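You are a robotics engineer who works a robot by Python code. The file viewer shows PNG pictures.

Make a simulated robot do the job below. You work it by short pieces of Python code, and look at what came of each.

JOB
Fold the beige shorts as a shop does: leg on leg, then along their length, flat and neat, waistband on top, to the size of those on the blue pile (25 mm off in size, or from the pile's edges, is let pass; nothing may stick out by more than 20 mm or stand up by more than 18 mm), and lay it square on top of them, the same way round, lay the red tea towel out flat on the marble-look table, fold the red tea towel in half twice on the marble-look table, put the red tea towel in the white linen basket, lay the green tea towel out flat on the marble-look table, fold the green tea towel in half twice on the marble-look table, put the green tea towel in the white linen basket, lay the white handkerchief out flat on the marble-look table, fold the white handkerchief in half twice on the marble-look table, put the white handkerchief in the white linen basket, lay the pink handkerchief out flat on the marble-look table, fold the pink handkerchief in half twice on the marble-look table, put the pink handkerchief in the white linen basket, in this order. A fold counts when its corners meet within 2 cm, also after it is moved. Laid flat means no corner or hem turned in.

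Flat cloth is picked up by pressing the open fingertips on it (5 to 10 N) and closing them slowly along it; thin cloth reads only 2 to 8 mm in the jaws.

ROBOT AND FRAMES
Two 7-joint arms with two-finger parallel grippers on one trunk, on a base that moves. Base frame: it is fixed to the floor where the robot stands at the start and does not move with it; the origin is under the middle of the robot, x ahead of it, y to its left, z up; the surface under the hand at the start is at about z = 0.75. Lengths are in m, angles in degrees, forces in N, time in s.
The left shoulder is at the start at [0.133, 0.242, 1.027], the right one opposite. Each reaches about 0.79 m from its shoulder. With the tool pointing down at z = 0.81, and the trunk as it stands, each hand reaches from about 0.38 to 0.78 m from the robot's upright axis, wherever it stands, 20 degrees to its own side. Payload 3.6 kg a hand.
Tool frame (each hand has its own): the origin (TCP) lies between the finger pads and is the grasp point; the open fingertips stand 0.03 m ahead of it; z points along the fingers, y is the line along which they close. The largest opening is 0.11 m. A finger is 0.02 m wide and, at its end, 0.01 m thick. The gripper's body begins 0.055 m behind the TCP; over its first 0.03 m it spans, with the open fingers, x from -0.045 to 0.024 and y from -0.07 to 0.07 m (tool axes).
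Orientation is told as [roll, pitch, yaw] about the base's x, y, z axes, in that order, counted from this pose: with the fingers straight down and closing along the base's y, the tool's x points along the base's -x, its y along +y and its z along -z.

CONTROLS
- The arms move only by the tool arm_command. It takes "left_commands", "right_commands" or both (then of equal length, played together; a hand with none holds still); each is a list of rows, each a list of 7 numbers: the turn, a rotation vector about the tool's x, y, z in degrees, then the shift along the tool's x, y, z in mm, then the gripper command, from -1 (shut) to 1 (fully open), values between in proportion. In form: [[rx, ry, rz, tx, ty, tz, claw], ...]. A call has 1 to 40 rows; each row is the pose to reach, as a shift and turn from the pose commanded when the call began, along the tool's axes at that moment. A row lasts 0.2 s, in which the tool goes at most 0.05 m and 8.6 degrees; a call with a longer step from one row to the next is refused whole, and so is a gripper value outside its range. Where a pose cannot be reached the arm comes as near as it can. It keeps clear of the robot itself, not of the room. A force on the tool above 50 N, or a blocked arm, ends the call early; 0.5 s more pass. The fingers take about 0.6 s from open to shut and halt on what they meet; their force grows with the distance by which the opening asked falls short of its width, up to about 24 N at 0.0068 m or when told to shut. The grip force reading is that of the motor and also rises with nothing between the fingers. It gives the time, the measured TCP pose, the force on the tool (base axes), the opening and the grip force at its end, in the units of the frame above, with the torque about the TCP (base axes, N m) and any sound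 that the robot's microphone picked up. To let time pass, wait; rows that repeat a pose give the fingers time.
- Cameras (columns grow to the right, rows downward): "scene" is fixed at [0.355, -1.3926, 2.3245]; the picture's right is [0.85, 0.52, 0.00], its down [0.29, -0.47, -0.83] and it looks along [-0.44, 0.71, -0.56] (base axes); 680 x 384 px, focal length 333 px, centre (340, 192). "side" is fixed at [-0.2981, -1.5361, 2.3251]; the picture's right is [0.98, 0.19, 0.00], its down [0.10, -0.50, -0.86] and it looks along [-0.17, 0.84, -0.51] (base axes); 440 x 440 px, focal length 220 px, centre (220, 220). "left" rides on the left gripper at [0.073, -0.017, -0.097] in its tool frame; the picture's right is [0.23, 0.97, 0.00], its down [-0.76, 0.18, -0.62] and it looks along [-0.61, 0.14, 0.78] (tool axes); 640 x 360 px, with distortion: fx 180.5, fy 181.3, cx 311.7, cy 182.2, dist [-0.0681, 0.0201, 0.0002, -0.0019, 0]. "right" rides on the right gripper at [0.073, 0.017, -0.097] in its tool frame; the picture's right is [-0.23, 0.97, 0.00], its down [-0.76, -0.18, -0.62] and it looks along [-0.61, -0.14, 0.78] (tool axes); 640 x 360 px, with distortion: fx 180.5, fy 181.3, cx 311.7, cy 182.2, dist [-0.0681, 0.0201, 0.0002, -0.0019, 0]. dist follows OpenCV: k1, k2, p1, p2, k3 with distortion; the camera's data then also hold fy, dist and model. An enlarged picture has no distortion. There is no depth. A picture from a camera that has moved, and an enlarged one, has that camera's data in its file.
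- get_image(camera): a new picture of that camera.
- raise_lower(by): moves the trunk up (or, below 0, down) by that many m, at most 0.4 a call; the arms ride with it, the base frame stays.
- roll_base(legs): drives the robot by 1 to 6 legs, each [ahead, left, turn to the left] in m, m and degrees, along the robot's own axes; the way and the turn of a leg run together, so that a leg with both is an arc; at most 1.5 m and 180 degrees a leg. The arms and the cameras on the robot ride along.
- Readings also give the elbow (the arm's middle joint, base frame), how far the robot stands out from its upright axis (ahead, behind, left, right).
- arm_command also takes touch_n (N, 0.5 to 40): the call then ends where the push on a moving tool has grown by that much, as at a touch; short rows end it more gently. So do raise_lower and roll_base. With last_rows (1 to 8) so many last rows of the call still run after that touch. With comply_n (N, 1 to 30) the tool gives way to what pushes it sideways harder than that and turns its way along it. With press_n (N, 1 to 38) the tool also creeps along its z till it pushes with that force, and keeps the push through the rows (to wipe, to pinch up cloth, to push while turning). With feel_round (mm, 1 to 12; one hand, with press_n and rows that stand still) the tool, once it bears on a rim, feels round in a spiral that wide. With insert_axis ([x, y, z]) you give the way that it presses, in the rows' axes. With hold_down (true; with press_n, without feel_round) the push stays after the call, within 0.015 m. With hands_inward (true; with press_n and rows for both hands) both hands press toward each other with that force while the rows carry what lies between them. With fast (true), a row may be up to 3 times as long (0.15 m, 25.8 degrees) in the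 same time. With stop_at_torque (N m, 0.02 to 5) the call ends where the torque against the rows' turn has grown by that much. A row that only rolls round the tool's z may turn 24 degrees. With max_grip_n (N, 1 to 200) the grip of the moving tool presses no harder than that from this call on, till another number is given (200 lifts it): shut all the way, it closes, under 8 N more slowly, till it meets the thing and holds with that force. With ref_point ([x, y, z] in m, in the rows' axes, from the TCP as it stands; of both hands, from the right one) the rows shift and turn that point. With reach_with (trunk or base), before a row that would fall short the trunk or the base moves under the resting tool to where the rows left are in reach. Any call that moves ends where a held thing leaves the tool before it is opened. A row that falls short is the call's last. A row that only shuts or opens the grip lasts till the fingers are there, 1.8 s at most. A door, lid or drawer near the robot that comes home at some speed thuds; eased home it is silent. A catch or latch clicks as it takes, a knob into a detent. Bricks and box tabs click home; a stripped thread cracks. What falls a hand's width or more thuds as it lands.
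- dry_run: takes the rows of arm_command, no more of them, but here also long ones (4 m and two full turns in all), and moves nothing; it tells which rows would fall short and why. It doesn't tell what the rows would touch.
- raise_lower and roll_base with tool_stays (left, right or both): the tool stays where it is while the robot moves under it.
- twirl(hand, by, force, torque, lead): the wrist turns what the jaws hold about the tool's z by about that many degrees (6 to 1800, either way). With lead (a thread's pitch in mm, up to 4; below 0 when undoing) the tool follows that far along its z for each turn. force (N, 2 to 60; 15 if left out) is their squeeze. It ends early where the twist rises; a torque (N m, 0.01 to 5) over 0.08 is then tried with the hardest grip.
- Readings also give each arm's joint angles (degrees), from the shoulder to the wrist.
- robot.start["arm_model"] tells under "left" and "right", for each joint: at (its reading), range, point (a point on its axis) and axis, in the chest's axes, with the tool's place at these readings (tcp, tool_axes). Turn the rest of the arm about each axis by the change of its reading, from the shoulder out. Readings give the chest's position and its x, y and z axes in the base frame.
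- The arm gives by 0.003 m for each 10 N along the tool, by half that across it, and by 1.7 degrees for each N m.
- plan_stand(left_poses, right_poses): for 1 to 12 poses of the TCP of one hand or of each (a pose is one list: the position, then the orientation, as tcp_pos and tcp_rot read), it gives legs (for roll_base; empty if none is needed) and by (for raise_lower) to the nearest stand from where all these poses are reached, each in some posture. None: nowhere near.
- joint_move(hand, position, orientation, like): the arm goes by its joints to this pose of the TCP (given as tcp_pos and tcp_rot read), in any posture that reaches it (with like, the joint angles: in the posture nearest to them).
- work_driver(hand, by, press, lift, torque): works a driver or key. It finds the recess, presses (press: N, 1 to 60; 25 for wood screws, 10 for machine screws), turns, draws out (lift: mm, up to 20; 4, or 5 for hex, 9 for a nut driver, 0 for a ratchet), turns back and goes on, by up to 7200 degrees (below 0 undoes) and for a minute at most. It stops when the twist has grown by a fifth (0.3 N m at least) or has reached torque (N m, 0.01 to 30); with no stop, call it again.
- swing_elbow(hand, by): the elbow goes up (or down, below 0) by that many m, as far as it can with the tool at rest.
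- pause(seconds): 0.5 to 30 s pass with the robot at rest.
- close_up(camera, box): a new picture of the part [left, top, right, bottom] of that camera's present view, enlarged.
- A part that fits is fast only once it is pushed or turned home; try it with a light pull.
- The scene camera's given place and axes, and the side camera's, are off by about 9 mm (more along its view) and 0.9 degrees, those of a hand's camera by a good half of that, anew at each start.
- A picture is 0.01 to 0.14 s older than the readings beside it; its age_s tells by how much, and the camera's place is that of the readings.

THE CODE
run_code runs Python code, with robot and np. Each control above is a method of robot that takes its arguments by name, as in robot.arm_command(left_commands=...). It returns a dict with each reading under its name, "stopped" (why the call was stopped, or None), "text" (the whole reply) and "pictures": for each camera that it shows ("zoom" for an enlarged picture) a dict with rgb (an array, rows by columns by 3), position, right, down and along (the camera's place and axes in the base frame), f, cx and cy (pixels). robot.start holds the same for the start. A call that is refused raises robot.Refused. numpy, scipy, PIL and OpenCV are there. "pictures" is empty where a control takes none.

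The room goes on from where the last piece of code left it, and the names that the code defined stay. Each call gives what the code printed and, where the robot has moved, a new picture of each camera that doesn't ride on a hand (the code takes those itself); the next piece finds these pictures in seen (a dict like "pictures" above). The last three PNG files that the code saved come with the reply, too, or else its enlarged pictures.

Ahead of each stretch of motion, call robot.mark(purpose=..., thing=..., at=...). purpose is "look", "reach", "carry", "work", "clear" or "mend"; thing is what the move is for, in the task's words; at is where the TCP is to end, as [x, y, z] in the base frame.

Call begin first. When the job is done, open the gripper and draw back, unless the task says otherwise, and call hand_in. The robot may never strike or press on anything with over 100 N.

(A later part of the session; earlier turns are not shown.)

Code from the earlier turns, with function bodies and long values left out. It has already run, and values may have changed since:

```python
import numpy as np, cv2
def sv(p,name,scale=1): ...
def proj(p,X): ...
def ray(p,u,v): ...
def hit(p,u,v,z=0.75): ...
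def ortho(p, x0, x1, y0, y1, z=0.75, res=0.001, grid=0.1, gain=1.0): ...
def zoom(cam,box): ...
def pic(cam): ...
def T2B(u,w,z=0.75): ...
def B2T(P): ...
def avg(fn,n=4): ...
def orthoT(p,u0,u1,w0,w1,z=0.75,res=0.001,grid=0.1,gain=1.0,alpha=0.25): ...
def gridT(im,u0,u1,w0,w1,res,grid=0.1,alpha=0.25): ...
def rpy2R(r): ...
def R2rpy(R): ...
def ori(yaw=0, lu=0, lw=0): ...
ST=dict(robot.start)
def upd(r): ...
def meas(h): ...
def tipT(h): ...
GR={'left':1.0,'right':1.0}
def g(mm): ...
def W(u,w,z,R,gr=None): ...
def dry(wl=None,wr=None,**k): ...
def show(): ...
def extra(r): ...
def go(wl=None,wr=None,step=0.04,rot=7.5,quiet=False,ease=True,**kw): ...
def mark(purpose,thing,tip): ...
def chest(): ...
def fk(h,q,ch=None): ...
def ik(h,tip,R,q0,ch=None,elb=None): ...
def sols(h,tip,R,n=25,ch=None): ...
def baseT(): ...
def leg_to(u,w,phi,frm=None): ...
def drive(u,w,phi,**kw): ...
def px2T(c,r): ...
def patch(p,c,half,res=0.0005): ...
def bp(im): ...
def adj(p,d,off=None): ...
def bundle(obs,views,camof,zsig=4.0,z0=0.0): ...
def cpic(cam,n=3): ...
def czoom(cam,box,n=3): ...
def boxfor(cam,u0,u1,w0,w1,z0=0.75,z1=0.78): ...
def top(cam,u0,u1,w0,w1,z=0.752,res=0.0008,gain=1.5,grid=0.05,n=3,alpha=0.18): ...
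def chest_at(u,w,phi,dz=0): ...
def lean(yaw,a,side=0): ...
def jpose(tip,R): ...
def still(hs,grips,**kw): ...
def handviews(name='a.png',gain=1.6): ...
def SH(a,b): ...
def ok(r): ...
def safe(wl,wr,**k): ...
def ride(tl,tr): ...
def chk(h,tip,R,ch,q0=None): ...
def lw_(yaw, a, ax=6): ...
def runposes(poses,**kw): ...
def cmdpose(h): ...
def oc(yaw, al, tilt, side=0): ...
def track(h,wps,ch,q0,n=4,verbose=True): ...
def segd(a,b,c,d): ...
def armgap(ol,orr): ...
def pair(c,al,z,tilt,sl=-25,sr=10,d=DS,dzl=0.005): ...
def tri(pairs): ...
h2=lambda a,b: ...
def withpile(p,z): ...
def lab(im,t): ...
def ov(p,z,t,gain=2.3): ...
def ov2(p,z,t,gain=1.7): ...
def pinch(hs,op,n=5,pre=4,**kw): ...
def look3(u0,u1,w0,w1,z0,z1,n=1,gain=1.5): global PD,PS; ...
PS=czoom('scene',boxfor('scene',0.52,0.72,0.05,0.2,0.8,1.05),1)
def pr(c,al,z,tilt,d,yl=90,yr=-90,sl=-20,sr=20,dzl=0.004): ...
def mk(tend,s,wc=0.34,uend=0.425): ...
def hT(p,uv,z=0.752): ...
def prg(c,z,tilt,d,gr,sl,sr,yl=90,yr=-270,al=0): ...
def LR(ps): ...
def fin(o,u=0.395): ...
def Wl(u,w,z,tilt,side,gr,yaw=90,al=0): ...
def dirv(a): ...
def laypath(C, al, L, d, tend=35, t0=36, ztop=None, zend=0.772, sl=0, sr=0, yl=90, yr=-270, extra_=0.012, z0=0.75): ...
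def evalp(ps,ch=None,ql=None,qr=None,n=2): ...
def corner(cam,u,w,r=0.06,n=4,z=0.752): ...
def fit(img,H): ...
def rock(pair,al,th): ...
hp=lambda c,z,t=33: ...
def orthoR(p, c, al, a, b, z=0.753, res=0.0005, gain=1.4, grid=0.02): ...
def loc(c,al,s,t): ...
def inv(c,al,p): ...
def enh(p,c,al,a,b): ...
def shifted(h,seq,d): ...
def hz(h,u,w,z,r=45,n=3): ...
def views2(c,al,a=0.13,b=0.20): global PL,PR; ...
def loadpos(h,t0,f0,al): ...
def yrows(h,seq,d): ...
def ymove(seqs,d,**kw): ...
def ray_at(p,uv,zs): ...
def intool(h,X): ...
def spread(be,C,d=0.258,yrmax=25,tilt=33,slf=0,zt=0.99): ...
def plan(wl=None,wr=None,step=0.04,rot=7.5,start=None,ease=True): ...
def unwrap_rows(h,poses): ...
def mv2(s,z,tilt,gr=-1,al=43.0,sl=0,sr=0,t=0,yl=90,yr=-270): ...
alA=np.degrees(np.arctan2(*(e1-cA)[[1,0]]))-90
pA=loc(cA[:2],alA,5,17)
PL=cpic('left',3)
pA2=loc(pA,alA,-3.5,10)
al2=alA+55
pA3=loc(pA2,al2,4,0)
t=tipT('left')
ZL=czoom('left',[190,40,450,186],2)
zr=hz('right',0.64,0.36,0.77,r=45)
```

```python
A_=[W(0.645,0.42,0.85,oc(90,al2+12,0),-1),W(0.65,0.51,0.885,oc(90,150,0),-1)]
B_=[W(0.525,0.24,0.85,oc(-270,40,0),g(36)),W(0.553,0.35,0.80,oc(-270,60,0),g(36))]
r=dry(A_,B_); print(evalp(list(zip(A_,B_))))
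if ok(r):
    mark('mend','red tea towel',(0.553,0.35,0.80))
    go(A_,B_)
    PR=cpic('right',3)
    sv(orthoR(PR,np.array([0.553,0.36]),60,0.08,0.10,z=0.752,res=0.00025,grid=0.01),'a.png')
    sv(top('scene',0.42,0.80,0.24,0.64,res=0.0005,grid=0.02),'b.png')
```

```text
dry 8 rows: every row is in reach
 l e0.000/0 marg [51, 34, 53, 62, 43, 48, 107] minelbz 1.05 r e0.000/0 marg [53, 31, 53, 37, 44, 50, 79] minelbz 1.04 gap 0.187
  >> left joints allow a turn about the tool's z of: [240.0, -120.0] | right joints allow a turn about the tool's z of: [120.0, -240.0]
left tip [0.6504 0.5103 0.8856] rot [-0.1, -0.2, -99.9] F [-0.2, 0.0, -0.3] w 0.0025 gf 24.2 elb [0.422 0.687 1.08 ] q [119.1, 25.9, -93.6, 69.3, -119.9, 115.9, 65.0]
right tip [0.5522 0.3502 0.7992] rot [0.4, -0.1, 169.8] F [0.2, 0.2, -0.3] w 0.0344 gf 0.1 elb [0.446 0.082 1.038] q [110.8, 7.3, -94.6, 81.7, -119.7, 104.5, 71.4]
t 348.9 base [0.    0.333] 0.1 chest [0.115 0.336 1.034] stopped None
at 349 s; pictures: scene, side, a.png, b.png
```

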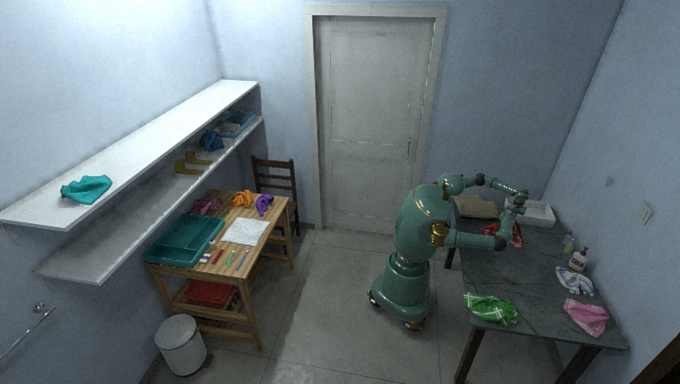

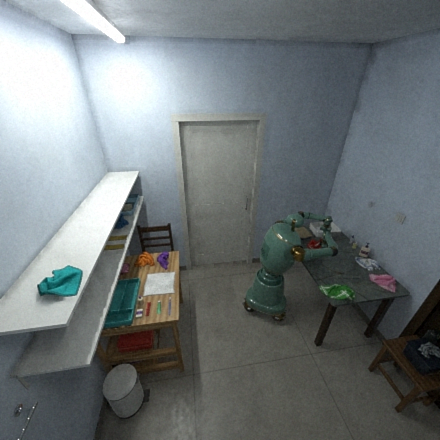

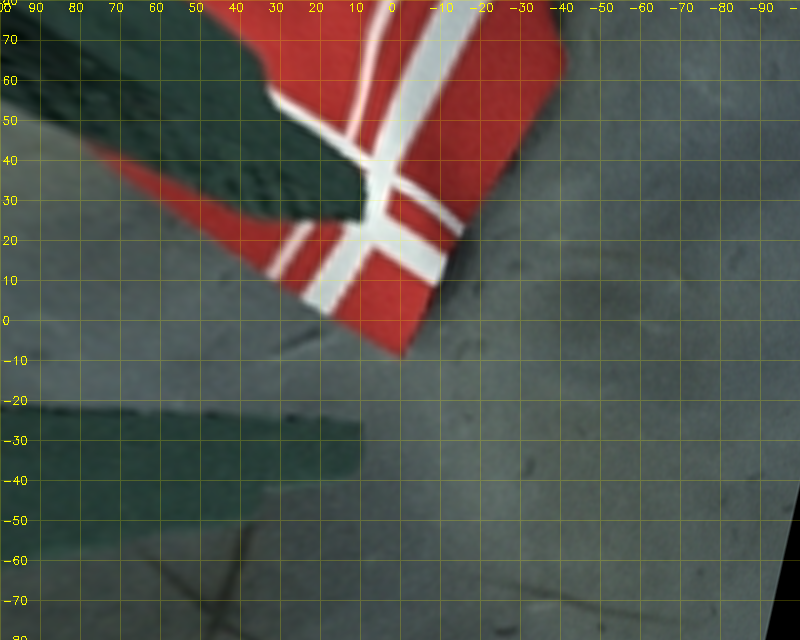

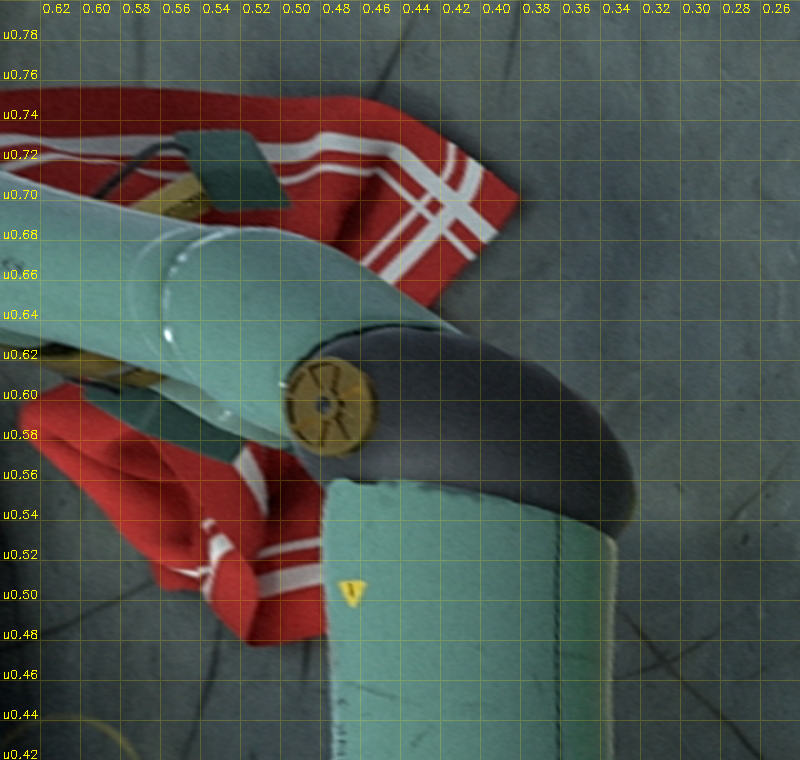

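```python
pB=loc(np.array([0.553,0.36]),60,16,3)
mark('mend','red tea towel',(*pB,0.751))
go(None,[W(*pB,0.772,oc(-270,60,0),g(34)),W(*pB,0.753,oc(-270,60,0),g(34))],step=0.03,quiet=True)
r=pinch(['right'],34,6,pre=3); print(ST['right_grip_width'],ST['right_gripper_force'],tipT('right'))
t=tipT('right')
go(None,[W(t[0],t[1]-0.01,0.79,oc(-270,58,0),-1)],step=0.02)
# plan the spread and the lay-down
def two(cu,cw,z,tilt,d,sl=-20,sr=20,gr=-1,al=0,yl=270,yr=-270): return prg((cu,cw),z,tilt,d,gr,sl,sr,yl=yl,yr=yr,al=al)
up=[(W(0.66,0.52,0.96,oc(270,-15,10,-10),-1),W(0.60,0.26,0.90,oc(-270,35,10,8),-1)),two(0.72,0.335,1.04,28,0.34),two(0.77,0.33,1.085,38,0.395)]
lay=[two(0.765,0.33,1.045,38,0.395),two(0.70,0.33,0.985,38,0.395),two(0.60,0.33,0.885,36,0.395),two(0.52,0.33,0.80,33,0.395),two(0.485,0.33,0.772,30,0.395)]
r=dry(*LR(up+lay)); print(evalp(up+lay))
```

```text
>> right joints allow a turn about the tool's z of: [120.0, -250.0]
  >> left_mean force: [-0.44, -0.11, -0.2] | right_mean force: [0.47, 0.1, 5.54] | right joints allow a turn about the tool's z of: [120.0, -250.0]
0.0027 3.6 [0.55958042 0.37626155 0.74970114]
  >> right joints allow a turn about the tool's z of: [120.0, -250.0]
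left tip [0.6501 0.5106 0.8847] rot [-0.1, -0.2, -100.0] F [-0.3, -0.2, -0.3] w 0.0025 gf 23.8 elb [0.422 0.688 1.08 ] q [119.0, 26.0, -93.6, 69.5, -119.9, 115.9, 65.0]
right tip [0.5594 0.365  0.7891] rot [0.2, 0.0, 168.0] F [0.0, 0.5, -1.0] w 0.0024 gf 3.3 elb [0.446 0.1   1.032] q [109.7, 4.2, -95.1, 77.1, -120.0, 103.3, 72.5]
t 358.6 base [0.    0.333] 0.1 chest [0.115 0.336 1.034] stopped None
dry 23 rows: every row is in reach
 l e0.000/0 marg [47, 51, 59, 4, 17, 49, 32] minelbz 0.97 r e0.000/0 marg [46, 39, 58, 4, 18, 58, 33] minelbz 0.97 gap 0.243
at 359 s; pictures: scene, side
```

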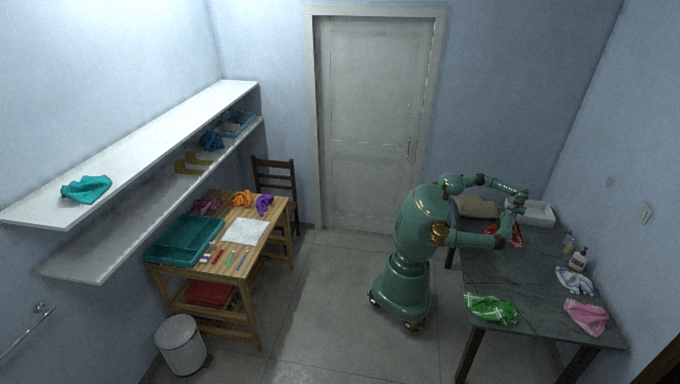

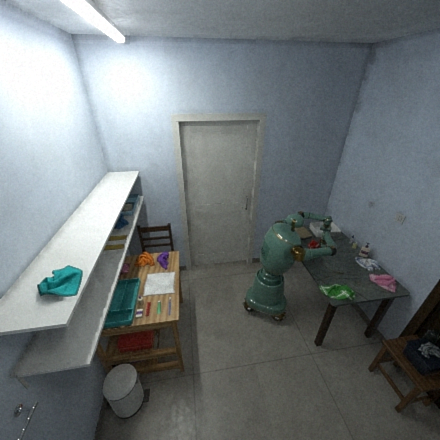

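```python
r=upd(robot.pause(seconds=0.5)); print(ST['right_grip_width'],ST['right_gripper_force'],ST['left_grip_width'],ST['left_gripper_force'],GR)
ZR=czoom('right',[190,40,450,186],2); sv(np.clip(ZR['rgb']*1.4,0,255),'a.png',2)
```

```text
0.0024 3.6 0.0025 23.5 {'left': -1.0, 'right': -1.0}
at 359 s; pictures: scene, side, a.png
```

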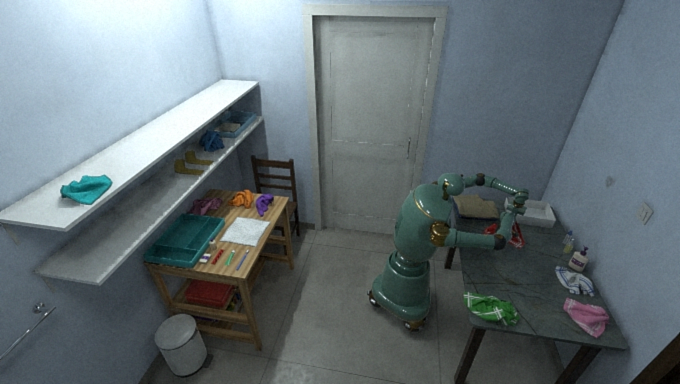

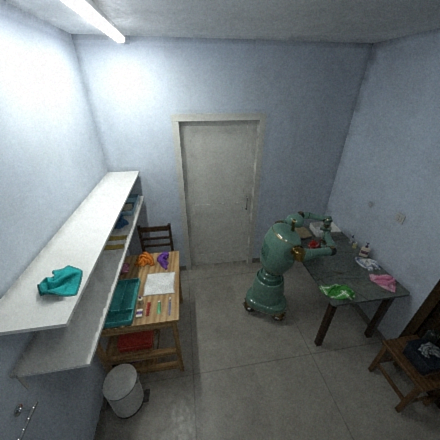

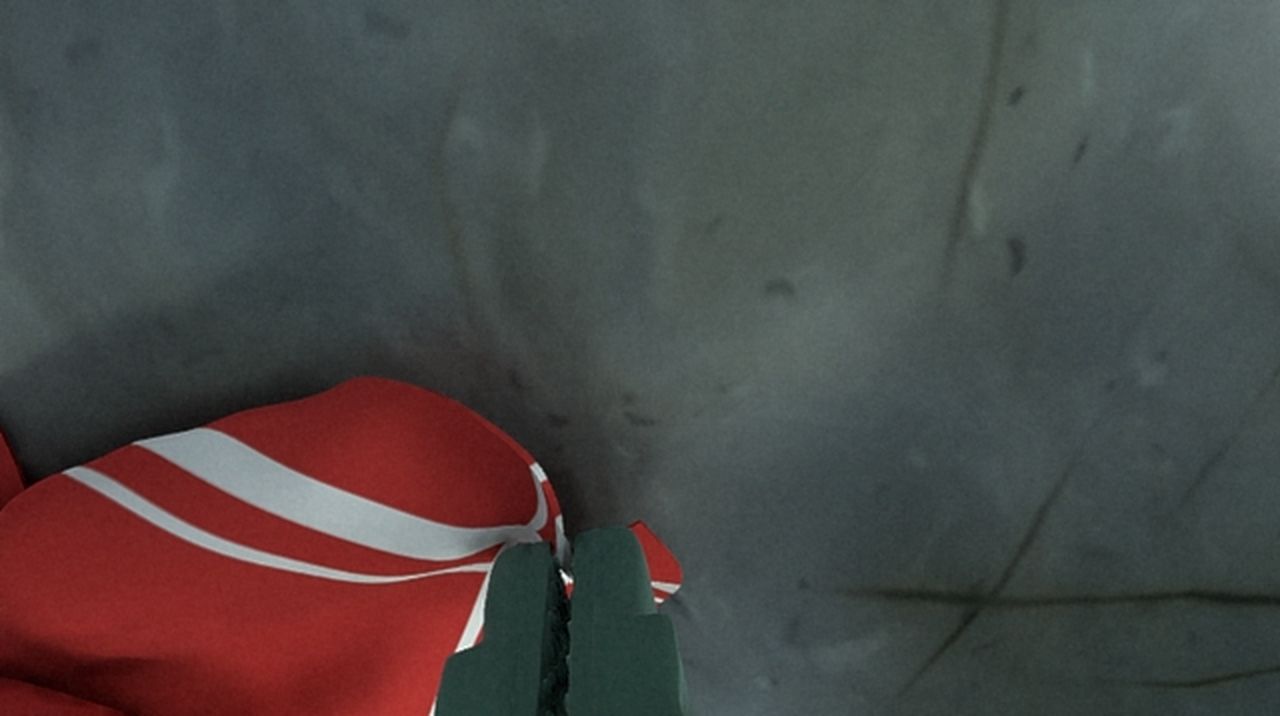

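```python
r=still(['right'],[-1,-1],max_grip_n=200); print(ST['t'],ST['right_grip_width'],ST['right_gripper_force']); print(r['text'])
```

```text
>> left_mean force: [-0.36, -0.23, -0.33] | right_mean force: [-0.04, 0.43, -0.88] | right joints allow a turn about the tool's z of: [120.0, -250.0]
359.6 0.0024 3.4
t: 359.6
left_tcp_pos: [0.4363, 0.7021, 0.9147]
left_tcp_rot: [-0.1, -0.2, -100.0]
left_force: [-0.3, -0.2, -0.4]
left_mean force: [-0.36, -0.23, -0.33]
left_ft_torque: [0.02, -0.04, -0.02]
left_grip_width: 0.0025
left_gripper_force: 24.5
left_joint angles: [119.0, 26.0, -93.6, 69.5, -119.9, 115.8, 65.0]
left_elbow: [0.1608, 0.7911, 1.0801]
right_tcp_pos: [0.4008, 0.5345, 0.8188]
right_tcp_rot: [0.2, 0.0, 168.0]
right_force: [0.0, 0.4, -0.9]
right_mean force: [-0.04, 0.43, -0.88]
right_ft_torque: [-0.04, 0.0, -0.01]
right_grip_width: 0.0024
right_gripper_force: 3.4
right_joint angles: [109.6, 4.1, -95.1, 77.1, -120.0, 103.3, 72.4]
right_elbow: [0.385, 0.247, 1.0319]
right joints allow a turn about the tool's z of: [120.0, -250.0]
trunk travel left (down, up): [-0.147, 0.616]
robot x, y, heading: [-0.114, 0.3133, 20.1]
stands out: [0.71, 0.3, 0.42, 0.3]
chest position: [-0.0069, 0.3551, 1.0335]
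chest axes: [[0.8916, 0.3232, -0.3172], [-0.3408, 0.9401, -0.0001], [0.2982, 0.1082, 0.9484]]
at 360 s; pictures: scene, side
```

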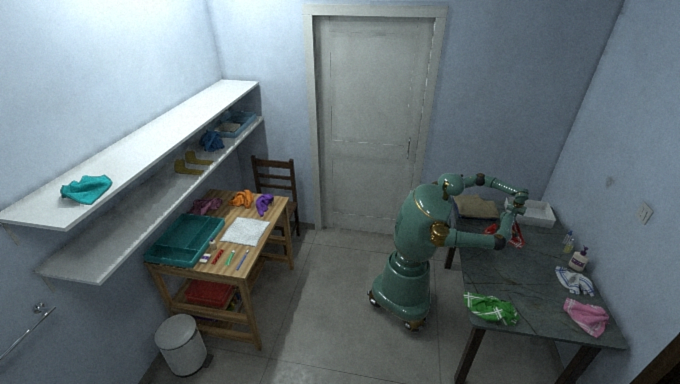

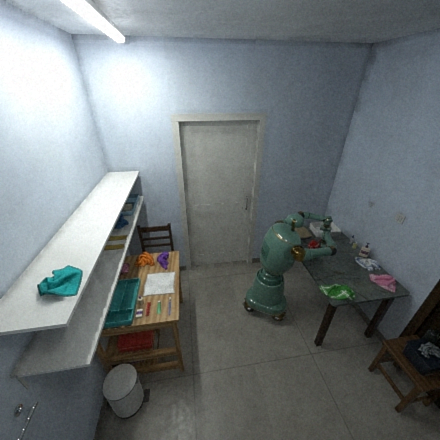

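```python
up=[(W(0.66,0.52,0.96,oc(270,-15,10,-10),-1),W(0.60,0.26,0.90,oc(-270,35,10,8),-1)),two(0.72,0.335,1.04,28,0.33),two(0.765,0.33,1.085,38,0.378)]
mark('mend','red tea towel',(0.765,0.33,1.085))
r=go(*LR(up),step=0.035)
look3(0.55,0.9,0.05,0.62,0.75,1.12)
PL=cpic('left',1); PR=cpic('right',1)
sv(np.clip(np.vstack([PL['rgb'],PR['rgb']])*1.4,0,255),'c.png',1.5)
```

```text
>> left joints allow a turn about the tool's z of: [260.0, -90.0] | right joints allow a turn about the tool's z of: [90.0, -260.0]
left tip [0.7645 0.5196 1.0903] rot [39.9, -15.2, -82.3] F [0.3, 0.5, -0.9] w 0.0025 gf 24.1 elb [0.408 0.703 1.112] q [123.6, 28.7, -70.4, 59.3, -121.5, 92.6, 87.8]
right tip [0.7648 0.1412 1.0852] rot [-39.7, -15.8, 122.7] F [0.1, 0.1, -0.6] w 0.0024 gf 3.7 elb [ 0.405 -0.038  1.11 ] q [123.4, 29.9, -71.3, 58.9, -119.1, 91.7, 86.4]
t 363.1 base [0.    0.333] 0.1 chest [0.115 0.336 1.034] stopped None
at 366 s; pictures: scene, side, a.png, b.png, c.png
```

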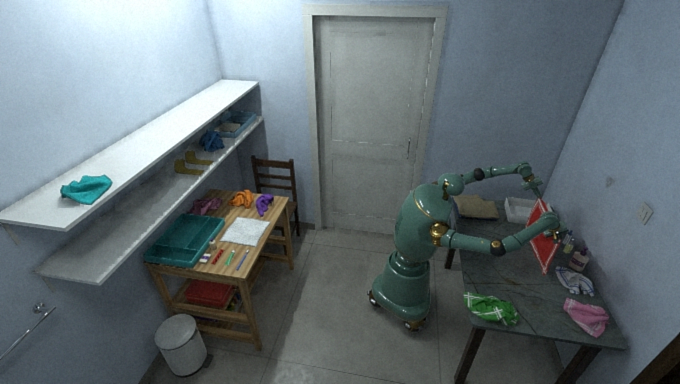

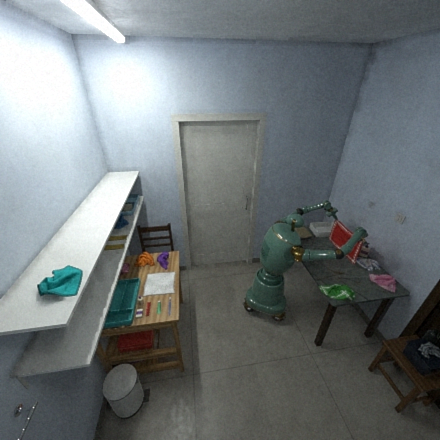

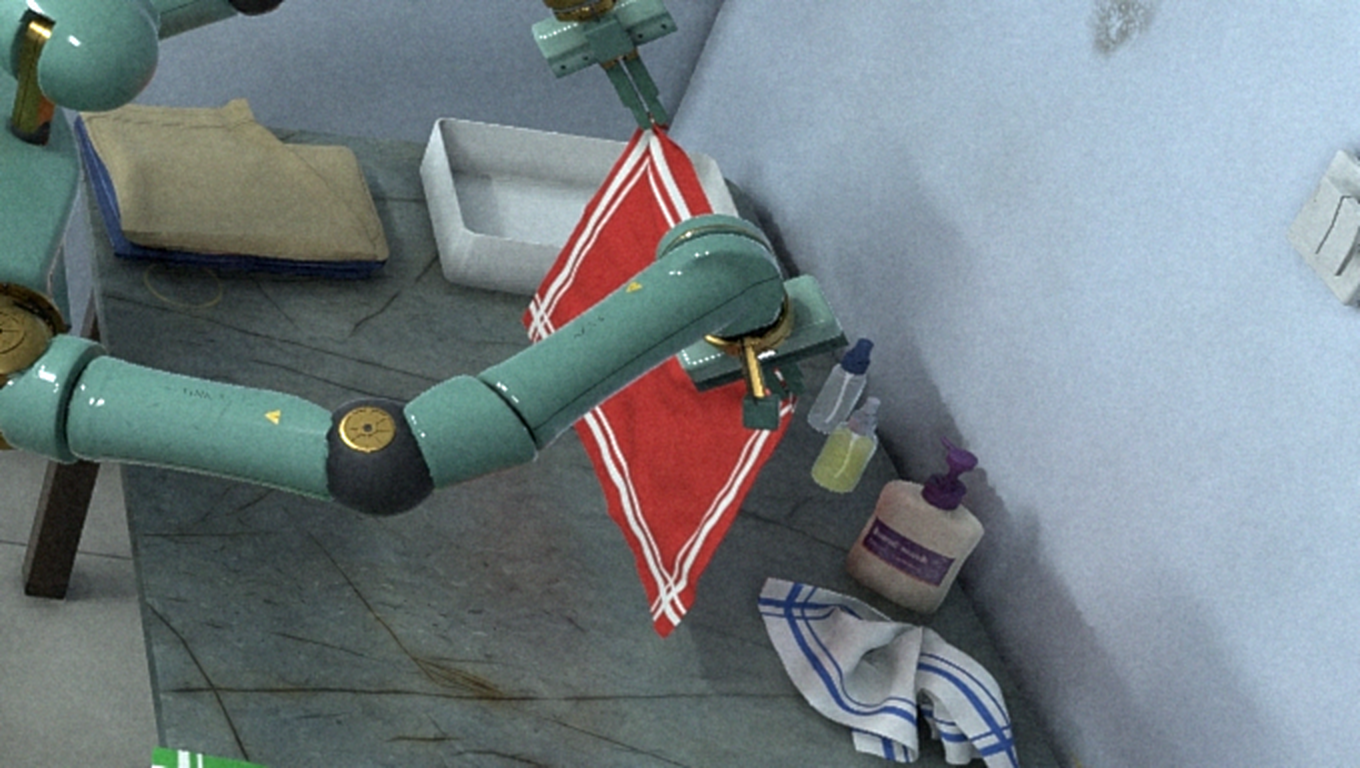

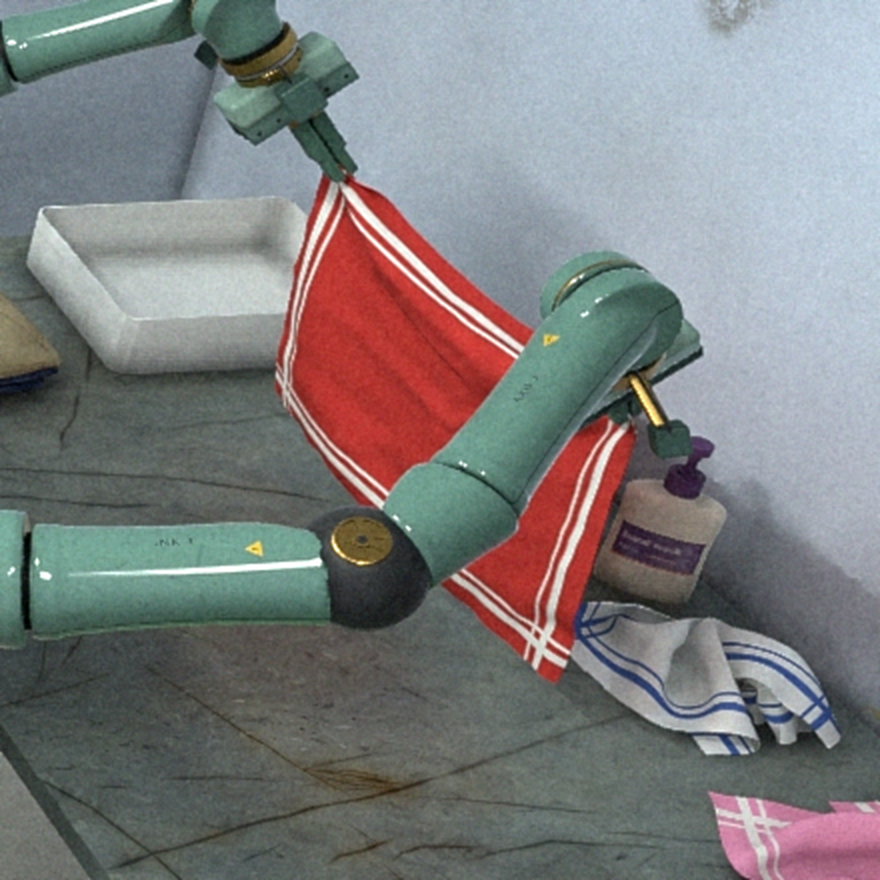

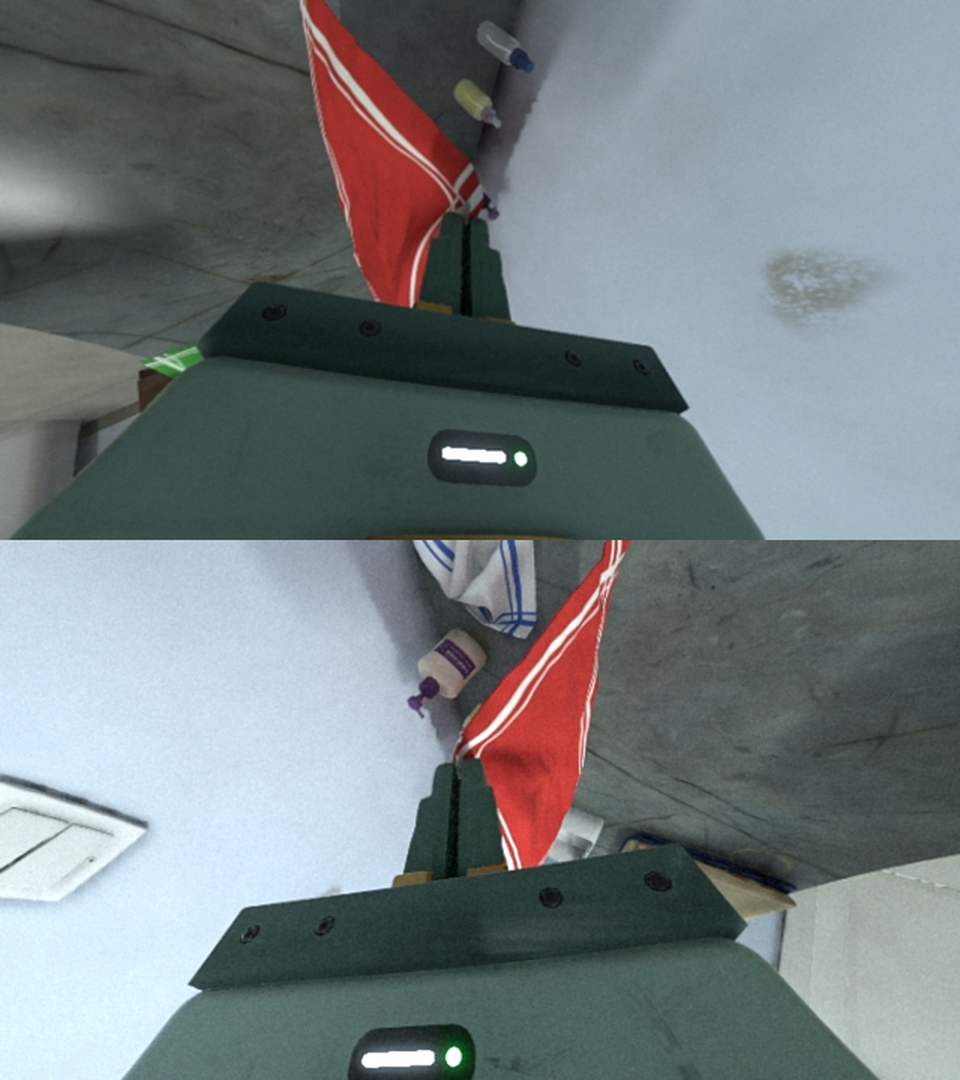

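```python
print(tri([(PS,h2(665,636)),(PD,h2(556,682))]),tri([(PS,h2(523,318)),(PD,h2(275,385))]))
ZL=czoom('left',[230,70,400,166],2); ZR=czoom('right',[230,80,400,176],2)
sv(np.clip(np.vstack([ZL['rgb'],ZR['rgb']])*1.5,0,255),'a.png',1.5)
D=0.384
lay=[two(0.775,0.33,1.04,40,D),two(0.745,0.33,1.005,40,D),two(0.69,0.33,0.955,40,D),two(0.60,0.33,0.868,37,D),two(0.525,0.33,0.797,33,D),two(0.49,0.33,0.770,30,D)]
r=dry(*LR(lay)); print(evalp(lay))
```

```text
(array([0.7115, 0.0459, 0.8712]), array([1.1, 1.1])) (array([0.6624, 0.4018, 0.9237]), array([4.5, 4.5]))
dry 13 rows: every row is in reach
 l e0.000/0 marg [50, 53, 72, 5, 16, 75, 32] minelbz 0.96 r e0.000/0 marg [50, 55, 71, 5, 18, 76, 33] minelbz 0.97 gap 0.449
at 367 s; pictures: scene, side, a.png
```

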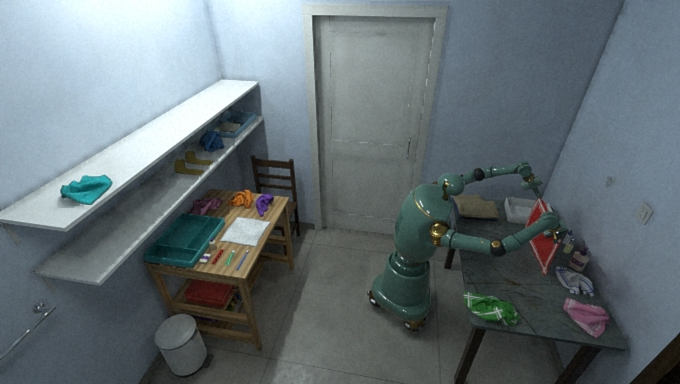

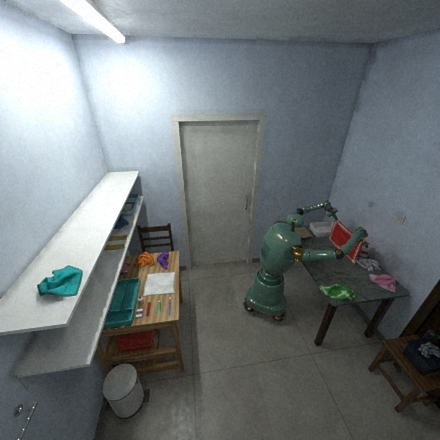

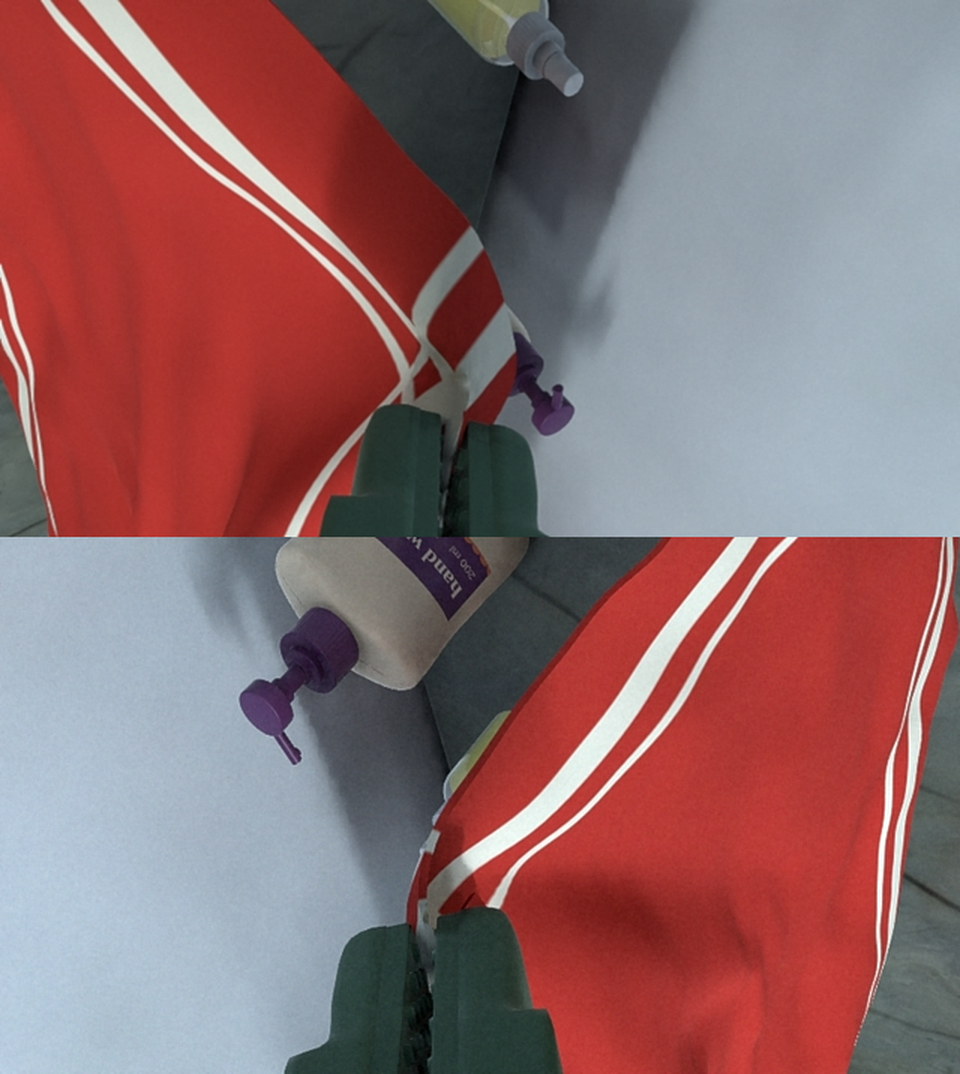

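```python
mark('mend','red tea towel',(0.49,0.33,0.77))
r=go(*LR(lay),step=0.028)
sv(top('scene',0.40,0.88,0.03,0.63,res=0.0006,grid=0.05),'b.png')
ZL=czoom('left',[170,20,470,190],2); ZR=czoom('right',[170,20,470,190],2)
sv(np.clip(np.vstack([ZL['rgb'],ZR['rgb']])*1.5,0,255),'a.png',1.5)
```

```text
>> left joints allow a turn about the tool's z of: [350.0, -60.0] | right joints allow a turn about the tool's z of: [70.0, -340.0]
left tip [0.4904 0.5211 0.7738] rot [31.4, -17.6, -80.2] F [0.3, 0.8, -0.5] w 0.0025 gf 24.0 elb [0.258 0.856 0.958] q [75.4, 68.0, -71.4, 139.1, -148.1, 72.3, 139.0]
right tip [0.4903 0.1381 0.7696] rot [-31.5, -17.3, 120.0] F [0.2, 0.2, -0.3] w 0.0022 gf 3.5 elb [ 0.248 -0.19   0.967] q [77.5, 70.6, -74.8, 138.7, -146.7, 68.6, 139.2]
t 371.0 base [0.    0.333] 0.1 chest [0.115 0.336 1.034] stopped None
at 371 s; pictures: scene, side, b.png, a.png
```

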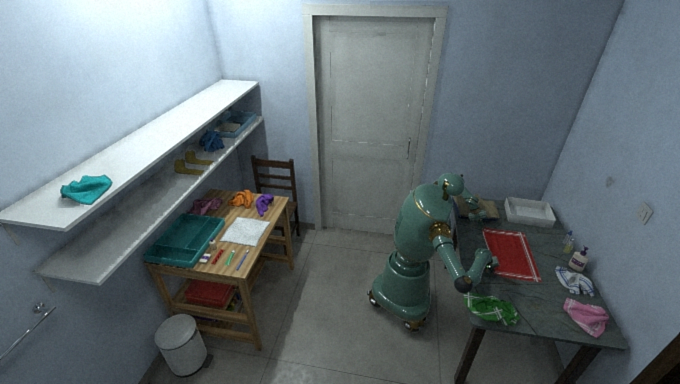

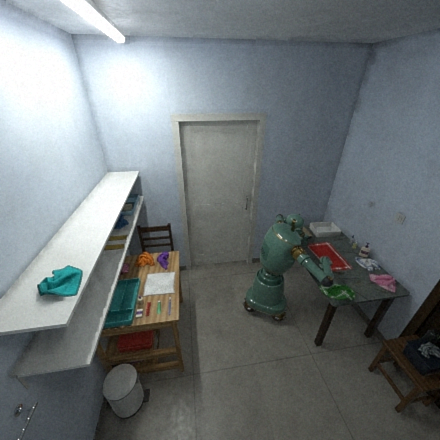

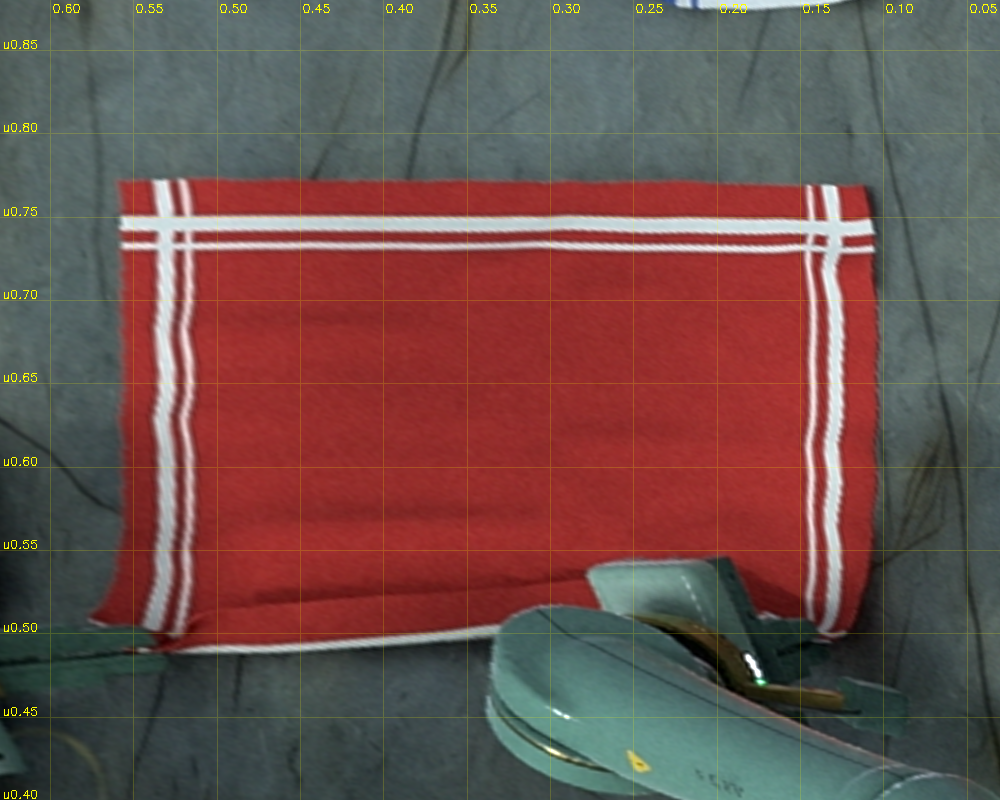

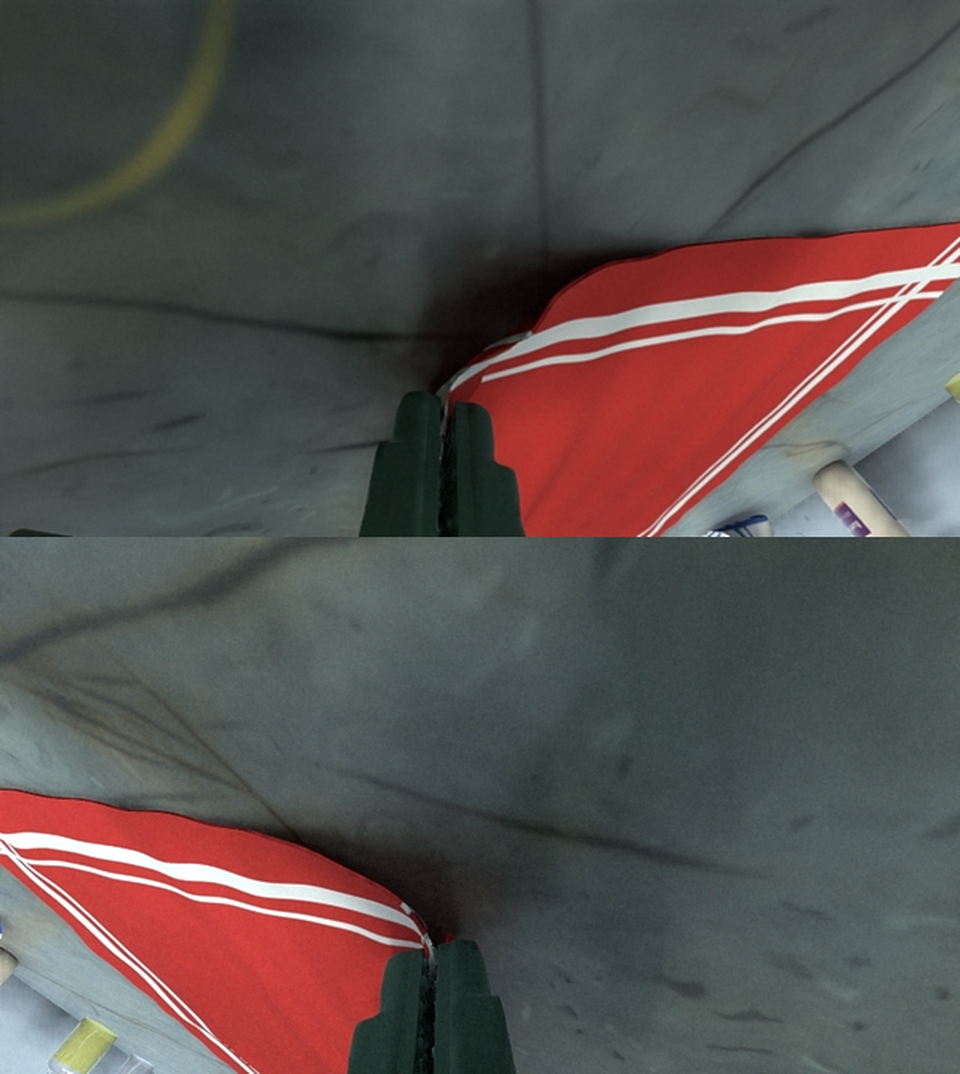

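```python
relp=[two(0.488,0.33,0.765,16,D,sl=-12,sr=12,gr=g(24)),two(0.46,0.33,0.760,8,D+0.012,sl=-10,sr=10,gr=g(24)),two(0.432,0.33,0.760,4,D+0.024,sl=-8,sr=8,gr=g(24)),two(0.44,0.33,0.82,4,D+0.02,sl=-6,sr=6,gr=g(34))]
r=dry(*LR(relp)); print(evalp(relp))
if ok(r):
    mark('clear','red tea towel',(0.44,0.33,0.82))
    still(['left','right'],[g(24)]*2)
    go(*LR(relp),step=0.018)
    sv(top('scene',0.40,0.88,0.03,0.63,res=0.0006,grid=0.05),'b.png')
    PL=cpic('left',2); PR=cpic('right',2)
    sv(np.vstack([orthoT(q,0.40,0.80,0.05,0.62,z=zz,res=0.0007,grid=0.05,gain=1.4) for q,zz in((PL,0.757),(PR,0.752))]),'a.png')
```

```text
dry 7 rows: every row is in reach
 l e0.000/0 marg [73, 80, 70, 8, 20, 52, 37] minelbz 0.96 r e0.000/0 marg [71, 81, 67, 8, 22, 54, 37] minelbz 0.97 gap 0.425
  >> left_mean force: [0.31, 0.82, -0.52] | right_mean force: [0.17, 0.2, -0.38] | left joints allow a turn about the tool's z of: [350.0, -60.0] | right joints allow a turn about the tool's z of: [70.0, -340.0]
  >> left joints allow a turn about the tool's z of: [310.0, -70.0] | right joints allow a turn about the tool's z of: [70.0, -310.0]
left tip [0.4401 0.5319 0.8246] rot [4.0, -6.1, -70.7] F [-0.4, 0.3, -0.3] w 0.0325 gf 0.1 elb [0.325 0.823 0.997] q [96.9, 57.0, -73.6, 133.3, -129.2, 112.6, 127.9]
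right tip [0.4401 0.1278 0.82  ] rot [-4.4, -5.9, 110.8] F [0.1, 0.2, -0.4] w 0.0323 gf 0.1 elb [ 0.314 -0.161  1.003] q [98.4, 59.5, -76.2, 133.7, -128.1, 109.8, 127.3]
t 374.8 base [0.    0.333] 0.1 chest [0.115 0.336 1.034] stopped None
at 375 s; pictures: scene, side, b.png, a.png
```

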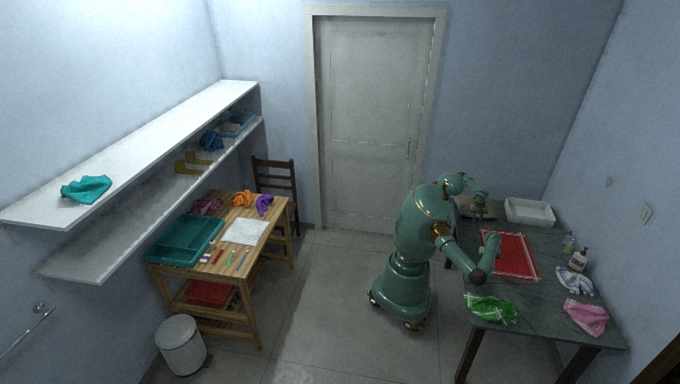

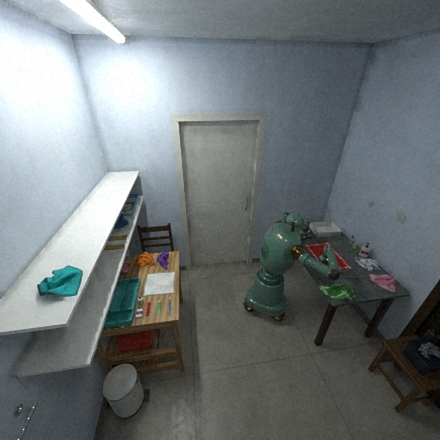

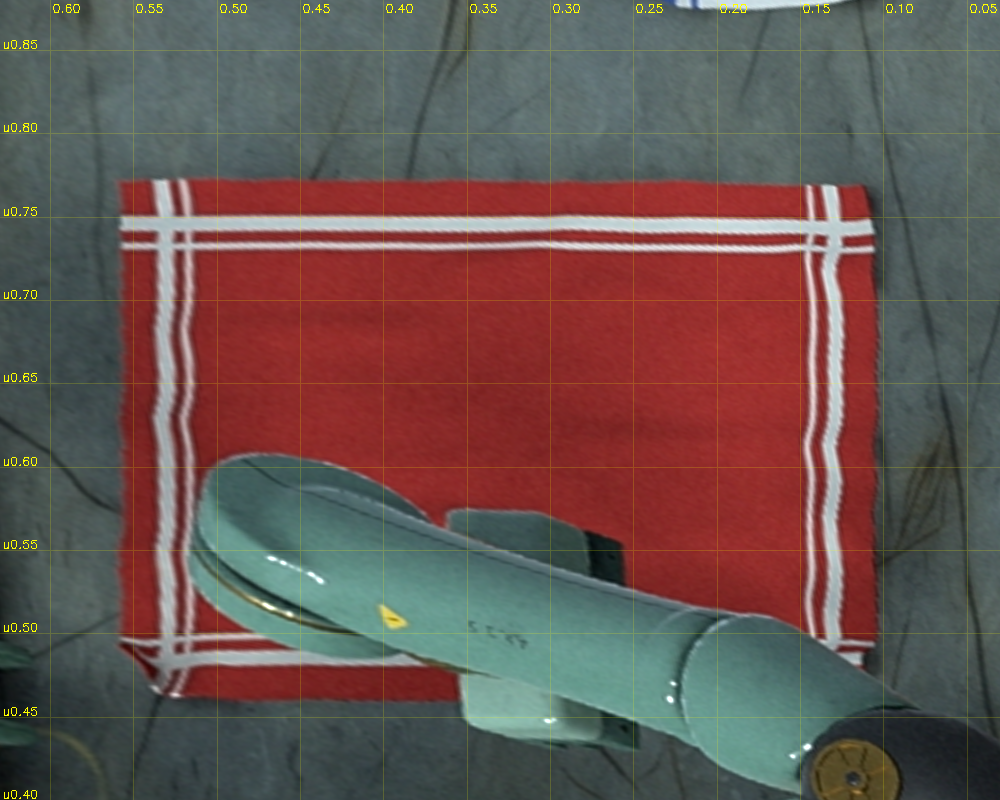

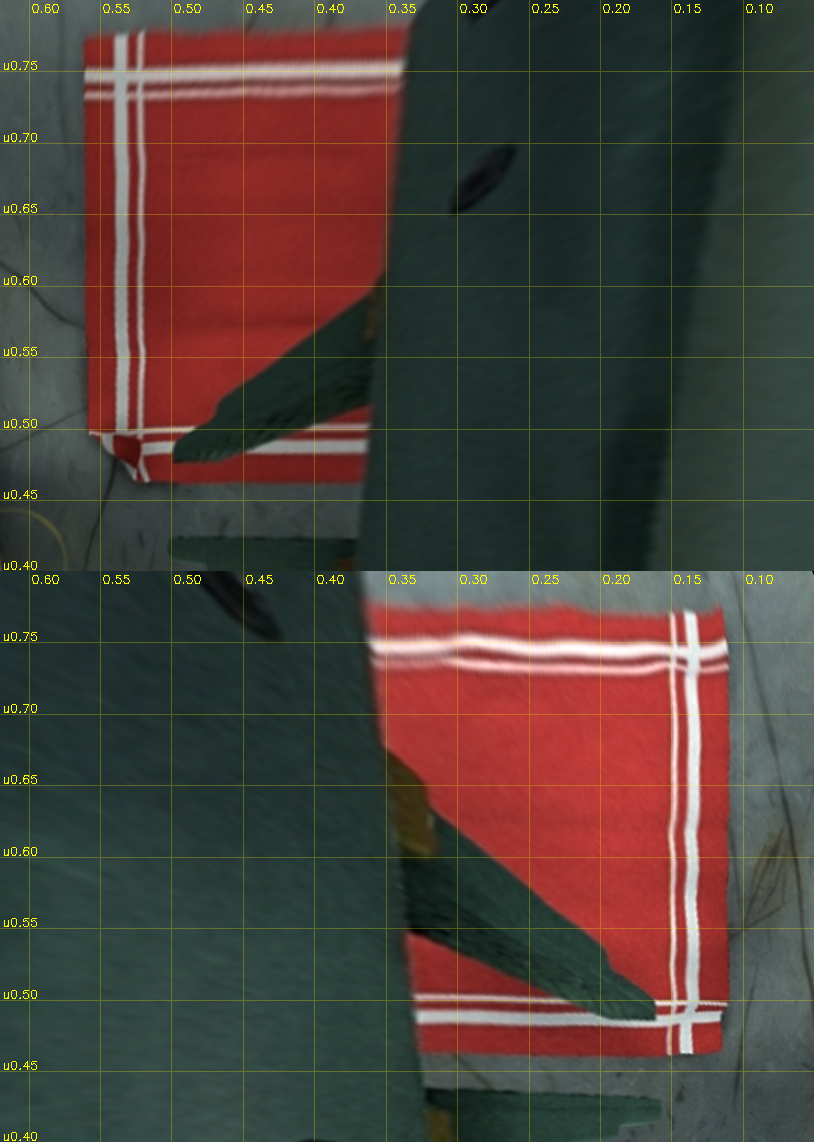

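```python
ZL=hz('left',0.485,0.545,0.757,r=35); ZR=hz('right',0.475,0.125,0.752,r=35)
sv(np.clip(np.vstack([ZL['rgb'],ZR['rgb']])*1.5,0,255),'a.png',1.5)
zs=corner('scene',0.485,0.545,0.045); sv(np.clip(zs['rgb']*1.6,0,255),'b.png',1.5)
zd=corner('side',0.485,0.545,0.06); sv(np.clip(zd['rgb']*1.6,0,255),'c.png',1.5)
```

```text
at 375 s; pictures: a.png, b.png, c.png
```

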